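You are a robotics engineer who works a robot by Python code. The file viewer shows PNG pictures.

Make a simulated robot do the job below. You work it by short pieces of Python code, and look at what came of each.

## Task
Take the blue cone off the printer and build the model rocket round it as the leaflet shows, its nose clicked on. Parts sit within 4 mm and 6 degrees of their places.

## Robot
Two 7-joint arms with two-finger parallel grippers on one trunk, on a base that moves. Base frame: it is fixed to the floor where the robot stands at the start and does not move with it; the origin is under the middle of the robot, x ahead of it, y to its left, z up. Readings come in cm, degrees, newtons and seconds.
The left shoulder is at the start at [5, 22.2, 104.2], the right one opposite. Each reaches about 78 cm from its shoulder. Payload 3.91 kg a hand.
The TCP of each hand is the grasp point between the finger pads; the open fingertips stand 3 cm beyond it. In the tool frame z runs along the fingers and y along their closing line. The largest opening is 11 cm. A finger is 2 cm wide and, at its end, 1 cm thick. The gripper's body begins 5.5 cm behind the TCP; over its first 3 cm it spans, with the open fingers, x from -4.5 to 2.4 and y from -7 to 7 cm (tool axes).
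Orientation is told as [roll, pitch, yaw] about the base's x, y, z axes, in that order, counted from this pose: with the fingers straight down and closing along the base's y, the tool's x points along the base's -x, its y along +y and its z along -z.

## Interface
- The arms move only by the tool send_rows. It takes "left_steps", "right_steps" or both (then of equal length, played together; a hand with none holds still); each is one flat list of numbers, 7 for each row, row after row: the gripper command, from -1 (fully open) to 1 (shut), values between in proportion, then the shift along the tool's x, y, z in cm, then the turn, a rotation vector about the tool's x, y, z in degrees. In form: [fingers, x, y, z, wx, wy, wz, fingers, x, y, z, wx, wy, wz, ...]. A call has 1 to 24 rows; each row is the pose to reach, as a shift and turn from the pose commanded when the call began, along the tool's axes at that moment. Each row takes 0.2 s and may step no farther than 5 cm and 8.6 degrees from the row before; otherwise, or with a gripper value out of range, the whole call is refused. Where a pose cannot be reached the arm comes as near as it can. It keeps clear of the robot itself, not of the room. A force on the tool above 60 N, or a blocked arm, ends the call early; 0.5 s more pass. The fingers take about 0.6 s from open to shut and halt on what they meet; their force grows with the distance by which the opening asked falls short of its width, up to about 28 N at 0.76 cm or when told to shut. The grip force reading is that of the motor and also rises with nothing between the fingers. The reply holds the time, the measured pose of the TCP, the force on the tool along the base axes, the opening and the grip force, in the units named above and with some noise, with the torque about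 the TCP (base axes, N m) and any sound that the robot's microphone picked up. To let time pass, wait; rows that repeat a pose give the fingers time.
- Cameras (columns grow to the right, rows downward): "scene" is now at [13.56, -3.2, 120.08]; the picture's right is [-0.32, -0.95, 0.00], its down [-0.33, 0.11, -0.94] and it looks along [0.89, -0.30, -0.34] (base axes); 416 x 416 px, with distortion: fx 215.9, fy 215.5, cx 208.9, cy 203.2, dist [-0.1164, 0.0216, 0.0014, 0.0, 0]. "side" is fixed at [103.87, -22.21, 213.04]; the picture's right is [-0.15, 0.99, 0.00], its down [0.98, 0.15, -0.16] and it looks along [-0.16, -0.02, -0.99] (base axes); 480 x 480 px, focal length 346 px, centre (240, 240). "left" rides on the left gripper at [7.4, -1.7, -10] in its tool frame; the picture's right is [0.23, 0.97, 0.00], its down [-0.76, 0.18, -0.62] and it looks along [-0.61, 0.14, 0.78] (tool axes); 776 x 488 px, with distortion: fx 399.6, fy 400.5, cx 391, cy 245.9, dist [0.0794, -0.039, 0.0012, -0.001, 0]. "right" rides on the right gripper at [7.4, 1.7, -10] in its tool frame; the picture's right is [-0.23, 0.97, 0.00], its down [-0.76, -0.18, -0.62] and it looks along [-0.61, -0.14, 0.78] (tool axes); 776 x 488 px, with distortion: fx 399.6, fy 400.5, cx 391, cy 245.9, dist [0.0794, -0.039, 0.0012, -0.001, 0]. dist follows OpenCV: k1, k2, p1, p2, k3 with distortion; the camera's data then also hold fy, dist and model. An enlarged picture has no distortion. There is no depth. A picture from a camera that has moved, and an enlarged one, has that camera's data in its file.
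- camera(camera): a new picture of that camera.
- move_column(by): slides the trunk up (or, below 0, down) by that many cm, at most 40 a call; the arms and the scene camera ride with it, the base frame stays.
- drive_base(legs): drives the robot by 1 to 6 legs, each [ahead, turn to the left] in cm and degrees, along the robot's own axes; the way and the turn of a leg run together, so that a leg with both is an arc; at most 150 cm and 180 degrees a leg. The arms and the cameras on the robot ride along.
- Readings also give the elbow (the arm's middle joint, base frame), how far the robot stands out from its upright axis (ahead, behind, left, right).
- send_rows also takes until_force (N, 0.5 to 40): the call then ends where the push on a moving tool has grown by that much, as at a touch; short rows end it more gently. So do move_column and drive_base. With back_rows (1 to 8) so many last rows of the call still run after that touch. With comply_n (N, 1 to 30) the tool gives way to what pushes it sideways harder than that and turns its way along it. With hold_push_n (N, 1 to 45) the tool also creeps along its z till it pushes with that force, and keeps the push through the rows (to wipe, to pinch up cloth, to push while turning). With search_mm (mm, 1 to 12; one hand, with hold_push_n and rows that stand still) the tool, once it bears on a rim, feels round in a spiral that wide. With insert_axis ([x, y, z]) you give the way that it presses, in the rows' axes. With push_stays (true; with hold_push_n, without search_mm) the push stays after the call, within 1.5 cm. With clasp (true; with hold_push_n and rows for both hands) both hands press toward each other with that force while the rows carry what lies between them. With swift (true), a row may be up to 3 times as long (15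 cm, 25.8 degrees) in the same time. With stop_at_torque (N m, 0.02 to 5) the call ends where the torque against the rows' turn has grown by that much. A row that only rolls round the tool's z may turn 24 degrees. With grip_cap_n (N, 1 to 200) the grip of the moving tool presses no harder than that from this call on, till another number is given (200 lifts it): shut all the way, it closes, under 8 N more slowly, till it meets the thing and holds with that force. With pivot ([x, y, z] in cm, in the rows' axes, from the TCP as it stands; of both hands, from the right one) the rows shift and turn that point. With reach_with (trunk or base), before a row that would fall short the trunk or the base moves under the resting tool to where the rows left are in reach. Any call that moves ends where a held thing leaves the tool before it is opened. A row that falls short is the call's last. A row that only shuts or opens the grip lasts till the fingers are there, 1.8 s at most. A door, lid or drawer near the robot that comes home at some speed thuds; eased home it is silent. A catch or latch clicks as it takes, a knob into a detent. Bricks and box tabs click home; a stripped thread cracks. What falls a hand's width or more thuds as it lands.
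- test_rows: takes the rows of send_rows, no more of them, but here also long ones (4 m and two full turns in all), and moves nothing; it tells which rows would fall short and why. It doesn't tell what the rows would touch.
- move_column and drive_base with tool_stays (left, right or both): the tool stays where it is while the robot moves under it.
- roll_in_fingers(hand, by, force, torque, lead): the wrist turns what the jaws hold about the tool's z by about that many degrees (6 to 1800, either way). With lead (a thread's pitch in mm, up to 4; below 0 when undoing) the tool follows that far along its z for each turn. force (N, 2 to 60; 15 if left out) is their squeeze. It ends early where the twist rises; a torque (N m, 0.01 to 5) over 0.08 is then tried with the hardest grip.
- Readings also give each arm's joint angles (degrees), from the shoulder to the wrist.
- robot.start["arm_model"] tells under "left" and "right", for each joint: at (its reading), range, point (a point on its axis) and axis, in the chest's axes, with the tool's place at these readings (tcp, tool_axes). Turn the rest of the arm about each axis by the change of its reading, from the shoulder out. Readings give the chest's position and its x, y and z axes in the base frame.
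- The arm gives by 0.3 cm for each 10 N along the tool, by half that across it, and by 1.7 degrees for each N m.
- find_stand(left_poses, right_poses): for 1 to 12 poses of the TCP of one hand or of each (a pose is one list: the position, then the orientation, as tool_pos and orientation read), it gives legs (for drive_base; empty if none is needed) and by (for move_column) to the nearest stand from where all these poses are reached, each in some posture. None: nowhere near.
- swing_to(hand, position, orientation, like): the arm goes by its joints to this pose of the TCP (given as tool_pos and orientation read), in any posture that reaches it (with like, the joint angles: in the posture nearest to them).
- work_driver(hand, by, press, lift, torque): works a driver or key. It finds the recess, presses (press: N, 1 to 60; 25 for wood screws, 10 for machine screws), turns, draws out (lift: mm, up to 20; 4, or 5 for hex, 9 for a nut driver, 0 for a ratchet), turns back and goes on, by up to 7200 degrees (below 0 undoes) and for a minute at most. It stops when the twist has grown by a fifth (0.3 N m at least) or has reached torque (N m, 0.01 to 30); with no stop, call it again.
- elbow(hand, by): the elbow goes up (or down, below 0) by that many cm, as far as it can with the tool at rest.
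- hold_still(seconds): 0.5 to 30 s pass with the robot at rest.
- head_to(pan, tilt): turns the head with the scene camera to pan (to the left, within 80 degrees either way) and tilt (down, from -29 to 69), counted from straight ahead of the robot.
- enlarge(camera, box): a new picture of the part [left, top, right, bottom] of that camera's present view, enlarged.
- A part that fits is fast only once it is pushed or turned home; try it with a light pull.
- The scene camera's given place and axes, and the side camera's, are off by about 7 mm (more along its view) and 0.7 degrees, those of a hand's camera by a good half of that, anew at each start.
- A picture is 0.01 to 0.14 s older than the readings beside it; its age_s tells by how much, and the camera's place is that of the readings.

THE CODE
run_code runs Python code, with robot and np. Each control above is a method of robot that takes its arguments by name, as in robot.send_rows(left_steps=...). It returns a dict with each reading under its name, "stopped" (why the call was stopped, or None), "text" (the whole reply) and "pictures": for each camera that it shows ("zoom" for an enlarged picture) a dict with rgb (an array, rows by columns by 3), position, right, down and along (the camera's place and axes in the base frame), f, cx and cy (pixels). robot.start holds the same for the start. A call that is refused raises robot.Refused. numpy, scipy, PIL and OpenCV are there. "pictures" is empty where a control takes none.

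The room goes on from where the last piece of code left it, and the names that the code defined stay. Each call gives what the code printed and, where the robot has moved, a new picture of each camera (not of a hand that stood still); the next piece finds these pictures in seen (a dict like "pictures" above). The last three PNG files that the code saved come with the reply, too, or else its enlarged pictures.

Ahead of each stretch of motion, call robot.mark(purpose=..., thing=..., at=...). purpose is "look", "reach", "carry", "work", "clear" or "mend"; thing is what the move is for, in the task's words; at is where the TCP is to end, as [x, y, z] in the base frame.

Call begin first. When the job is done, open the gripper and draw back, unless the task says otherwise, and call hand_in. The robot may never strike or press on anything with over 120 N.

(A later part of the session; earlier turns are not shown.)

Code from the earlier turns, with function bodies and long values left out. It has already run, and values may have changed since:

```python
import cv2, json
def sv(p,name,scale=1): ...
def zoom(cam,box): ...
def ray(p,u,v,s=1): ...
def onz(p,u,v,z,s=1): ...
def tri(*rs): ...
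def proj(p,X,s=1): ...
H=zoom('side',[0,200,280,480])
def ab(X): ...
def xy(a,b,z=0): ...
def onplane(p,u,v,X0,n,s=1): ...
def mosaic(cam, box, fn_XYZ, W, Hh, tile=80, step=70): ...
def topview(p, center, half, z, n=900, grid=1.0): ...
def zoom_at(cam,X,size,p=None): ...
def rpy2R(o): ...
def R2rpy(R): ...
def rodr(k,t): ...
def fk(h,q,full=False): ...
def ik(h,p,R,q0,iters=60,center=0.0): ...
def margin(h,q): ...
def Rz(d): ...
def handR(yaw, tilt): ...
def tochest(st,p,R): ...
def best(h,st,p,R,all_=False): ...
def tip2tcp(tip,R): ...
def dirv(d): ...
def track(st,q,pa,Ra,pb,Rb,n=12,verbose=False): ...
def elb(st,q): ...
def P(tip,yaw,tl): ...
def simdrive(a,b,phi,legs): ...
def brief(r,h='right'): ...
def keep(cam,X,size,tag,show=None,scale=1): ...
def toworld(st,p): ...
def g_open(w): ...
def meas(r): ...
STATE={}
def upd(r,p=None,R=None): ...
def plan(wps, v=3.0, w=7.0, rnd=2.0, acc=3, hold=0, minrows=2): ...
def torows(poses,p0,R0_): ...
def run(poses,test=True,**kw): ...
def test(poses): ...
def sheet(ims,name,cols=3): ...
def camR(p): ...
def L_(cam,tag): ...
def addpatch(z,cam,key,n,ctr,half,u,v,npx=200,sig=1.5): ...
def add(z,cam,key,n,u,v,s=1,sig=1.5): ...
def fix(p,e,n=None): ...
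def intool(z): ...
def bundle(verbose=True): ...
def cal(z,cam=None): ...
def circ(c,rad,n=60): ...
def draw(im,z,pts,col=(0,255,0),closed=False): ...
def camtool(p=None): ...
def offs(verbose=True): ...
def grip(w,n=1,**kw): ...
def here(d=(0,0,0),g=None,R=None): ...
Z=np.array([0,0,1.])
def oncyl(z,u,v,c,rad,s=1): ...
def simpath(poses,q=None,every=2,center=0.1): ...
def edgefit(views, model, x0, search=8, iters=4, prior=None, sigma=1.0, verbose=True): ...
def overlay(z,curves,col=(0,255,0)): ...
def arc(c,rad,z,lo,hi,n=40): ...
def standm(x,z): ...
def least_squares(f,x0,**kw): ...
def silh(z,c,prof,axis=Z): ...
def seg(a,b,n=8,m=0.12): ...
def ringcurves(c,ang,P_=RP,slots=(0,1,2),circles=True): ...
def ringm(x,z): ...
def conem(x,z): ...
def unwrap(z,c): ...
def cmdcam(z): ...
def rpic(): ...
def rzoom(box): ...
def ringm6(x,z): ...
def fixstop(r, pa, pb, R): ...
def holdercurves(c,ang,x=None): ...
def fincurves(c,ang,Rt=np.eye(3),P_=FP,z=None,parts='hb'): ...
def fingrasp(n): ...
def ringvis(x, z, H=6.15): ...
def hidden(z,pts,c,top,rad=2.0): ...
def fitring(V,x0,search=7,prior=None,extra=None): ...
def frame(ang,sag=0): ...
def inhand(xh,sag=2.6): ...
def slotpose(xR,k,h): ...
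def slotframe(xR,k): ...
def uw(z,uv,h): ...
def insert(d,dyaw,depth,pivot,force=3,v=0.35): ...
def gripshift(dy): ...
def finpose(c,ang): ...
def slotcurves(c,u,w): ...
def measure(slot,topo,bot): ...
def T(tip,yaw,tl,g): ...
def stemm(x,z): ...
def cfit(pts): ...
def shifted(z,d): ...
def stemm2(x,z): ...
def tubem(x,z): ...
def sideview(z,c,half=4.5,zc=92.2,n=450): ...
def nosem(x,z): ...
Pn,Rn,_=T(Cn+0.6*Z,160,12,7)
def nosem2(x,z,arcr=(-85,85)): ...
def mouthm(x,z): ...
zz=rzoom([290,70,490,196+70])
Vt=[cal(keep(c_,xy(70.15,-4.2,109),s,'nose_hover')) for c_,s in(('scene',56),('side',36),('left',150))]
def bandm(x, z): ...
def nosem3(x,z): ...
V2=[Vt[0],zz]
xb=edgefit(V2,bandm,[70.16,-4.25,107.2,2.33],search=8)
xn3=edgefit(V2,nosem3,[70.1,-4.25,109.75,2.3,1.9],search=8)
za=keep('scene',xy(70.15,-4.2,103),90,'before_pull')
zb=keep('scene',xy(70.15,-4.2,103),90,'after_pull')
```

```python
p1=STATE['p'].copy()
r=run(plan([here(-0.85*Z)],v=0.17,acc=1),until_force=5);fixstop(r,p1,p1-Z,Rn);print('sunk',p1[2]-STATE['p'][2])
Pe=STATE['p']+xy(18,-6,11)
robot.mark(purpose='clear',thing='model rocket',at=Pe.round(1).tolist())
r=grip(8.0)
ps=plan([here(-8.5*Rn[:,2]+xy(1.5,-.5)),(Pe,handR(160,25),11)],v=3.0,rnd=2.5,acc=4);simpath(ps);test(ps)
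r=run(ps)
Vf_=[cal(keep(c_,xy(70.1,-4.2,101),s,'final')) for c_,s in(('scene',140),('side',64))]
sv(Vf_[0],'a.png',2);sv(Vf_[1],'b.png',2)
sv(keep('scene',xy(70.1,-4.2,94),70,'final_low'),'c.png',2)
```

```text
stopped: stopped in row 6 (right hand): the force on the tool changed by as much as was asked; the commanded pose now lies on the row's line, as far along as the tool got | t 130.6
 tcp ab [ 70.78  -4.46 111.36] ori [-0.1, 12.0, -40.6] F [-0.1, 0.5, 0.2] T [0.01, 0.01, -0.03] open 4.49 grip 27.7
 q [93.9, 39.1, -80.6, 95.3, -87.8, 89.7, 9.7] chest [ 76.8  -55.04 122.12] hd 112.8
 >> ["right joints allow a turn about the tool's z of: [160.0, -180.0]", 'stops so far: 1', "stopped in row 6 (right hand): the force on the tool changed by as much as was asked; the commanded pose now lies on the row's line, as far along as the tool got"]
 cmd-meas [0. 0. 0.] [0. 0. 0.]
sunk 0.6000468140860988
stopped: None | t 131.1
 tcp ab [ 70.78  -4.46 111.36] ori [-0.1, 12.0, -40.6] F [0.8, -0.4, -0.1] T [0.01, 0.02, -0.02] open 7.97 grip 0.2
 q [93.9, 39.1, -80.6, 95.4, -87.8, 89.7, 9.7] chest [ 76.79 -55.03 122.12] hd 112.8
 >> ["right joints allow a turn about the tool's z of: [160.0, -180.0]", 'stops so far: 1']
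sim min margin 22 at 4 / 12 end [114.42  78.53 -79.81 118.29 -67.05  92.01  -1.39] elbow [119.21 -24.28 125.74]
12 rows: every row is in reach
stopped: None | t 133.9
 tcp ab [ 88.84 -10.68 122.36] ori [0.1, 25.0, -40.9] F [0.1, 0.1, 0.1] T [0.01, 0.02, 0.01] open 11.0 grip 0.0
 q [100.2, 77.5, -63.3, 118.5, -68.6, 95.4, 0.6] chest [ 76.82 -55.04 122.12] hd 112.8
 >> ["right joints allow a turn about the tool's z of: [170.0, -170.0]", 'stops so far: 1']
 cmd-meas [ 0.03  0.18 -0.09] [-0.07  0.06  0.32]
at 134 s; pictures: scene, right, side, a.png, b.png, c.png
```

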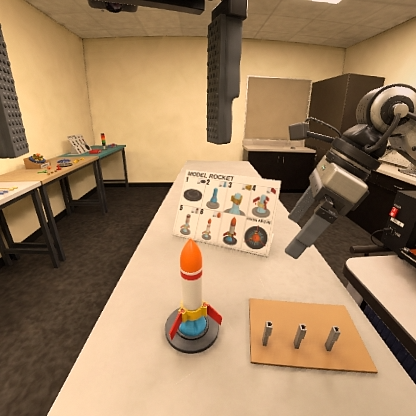

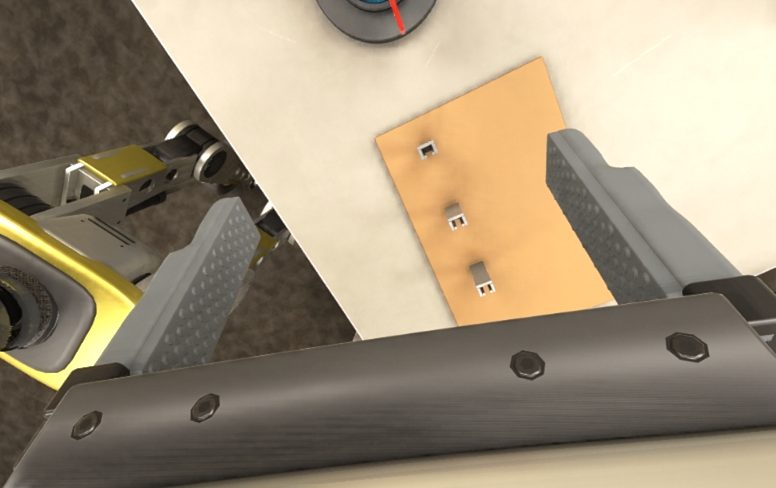

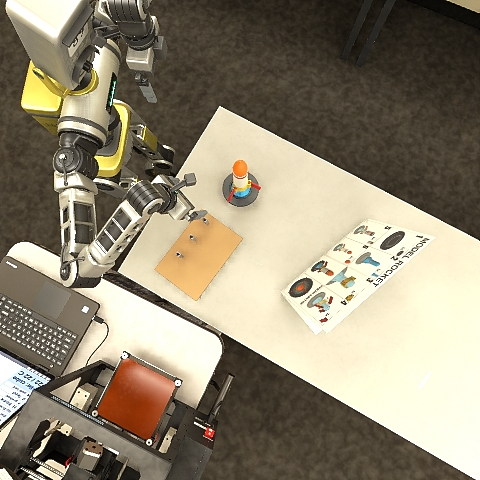

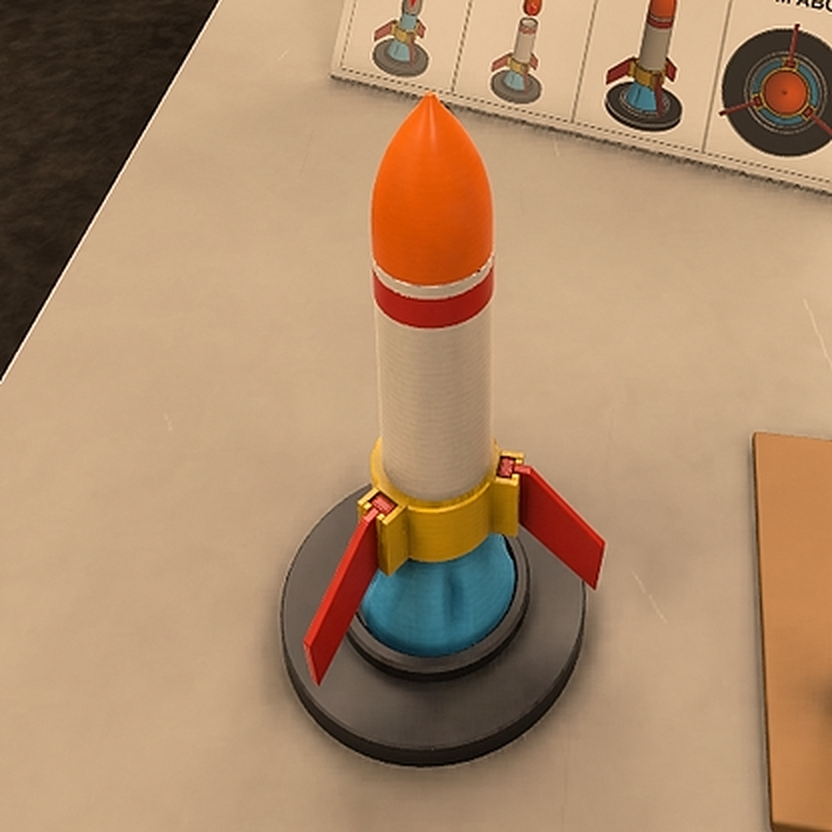

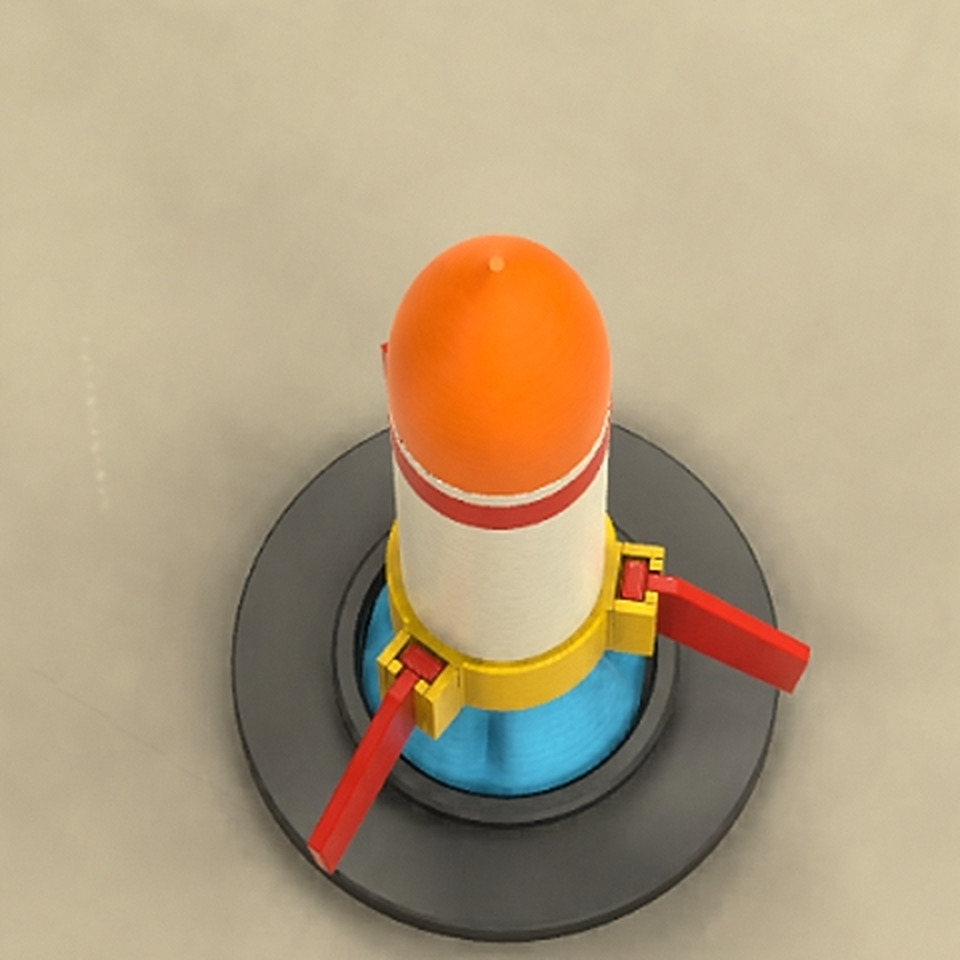

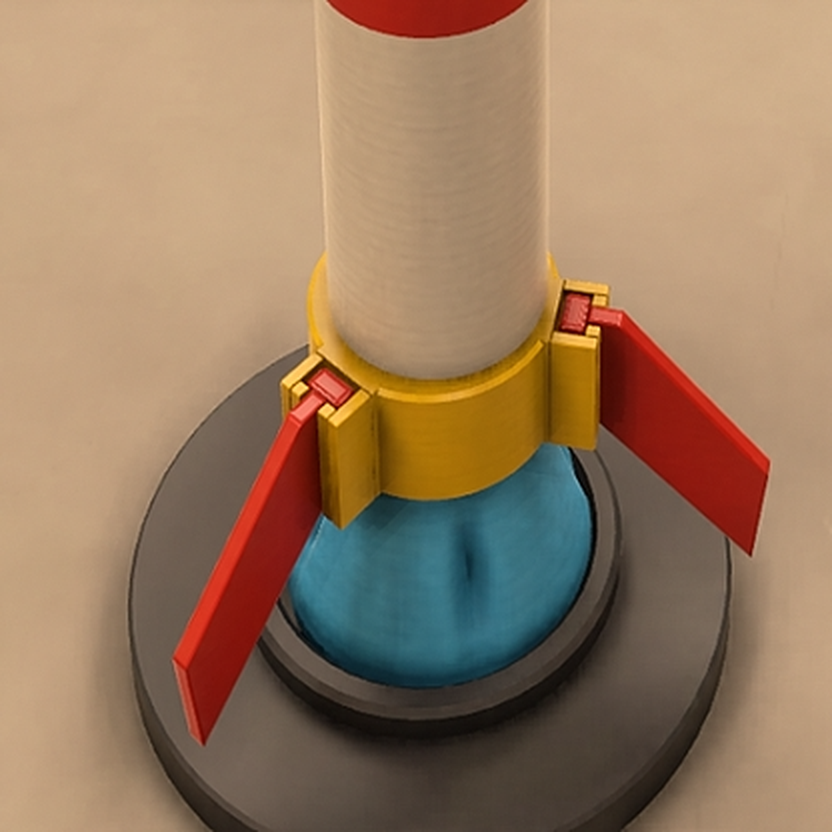

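```python
tip,e=tri(ray(Vf_[0],431,94,2),ray(Vf_[1],496,264,2));print('nose tip',ab(tip),e,'expected z',107.83+96.18-89.37)
xf,_=fitring([cal(L_('scene','final_low')),Vf_[1]],[70.15,-4.3,96.83,232,0,0],search=5)
edgefit([Vf_[1]],standm,[69.84,-4.27,6.84,87.4],search=6,prior=np.array([1,1,.1,.01]))
Hn=zoom('side',[0,200,280,480]);sheet([H['rgb'],Hn['rgb']],'a.png',2)
```

```text
nose tip [ 70.25  -4.29 114.71] [0.08, 0.08] expected z 114.63999999999999
fit [70.148, -4.25, 96.847, 231.337, 2.209, 0.85] n 265 med 0.41
fit [69.838, -4.276, 6.838, 87.4] n 72 med 0.11
at 134 s; pictures: a.png
```

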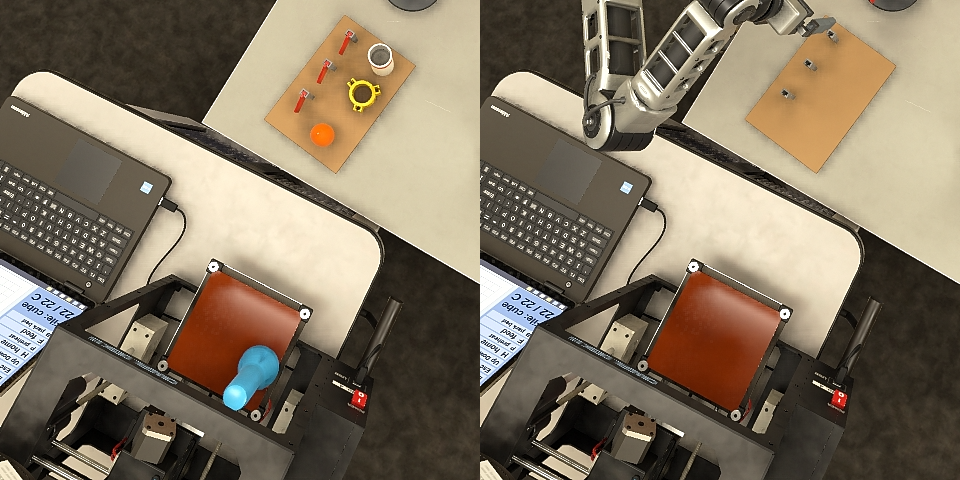

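Request:
hand_in()

```text
Handed in.
```

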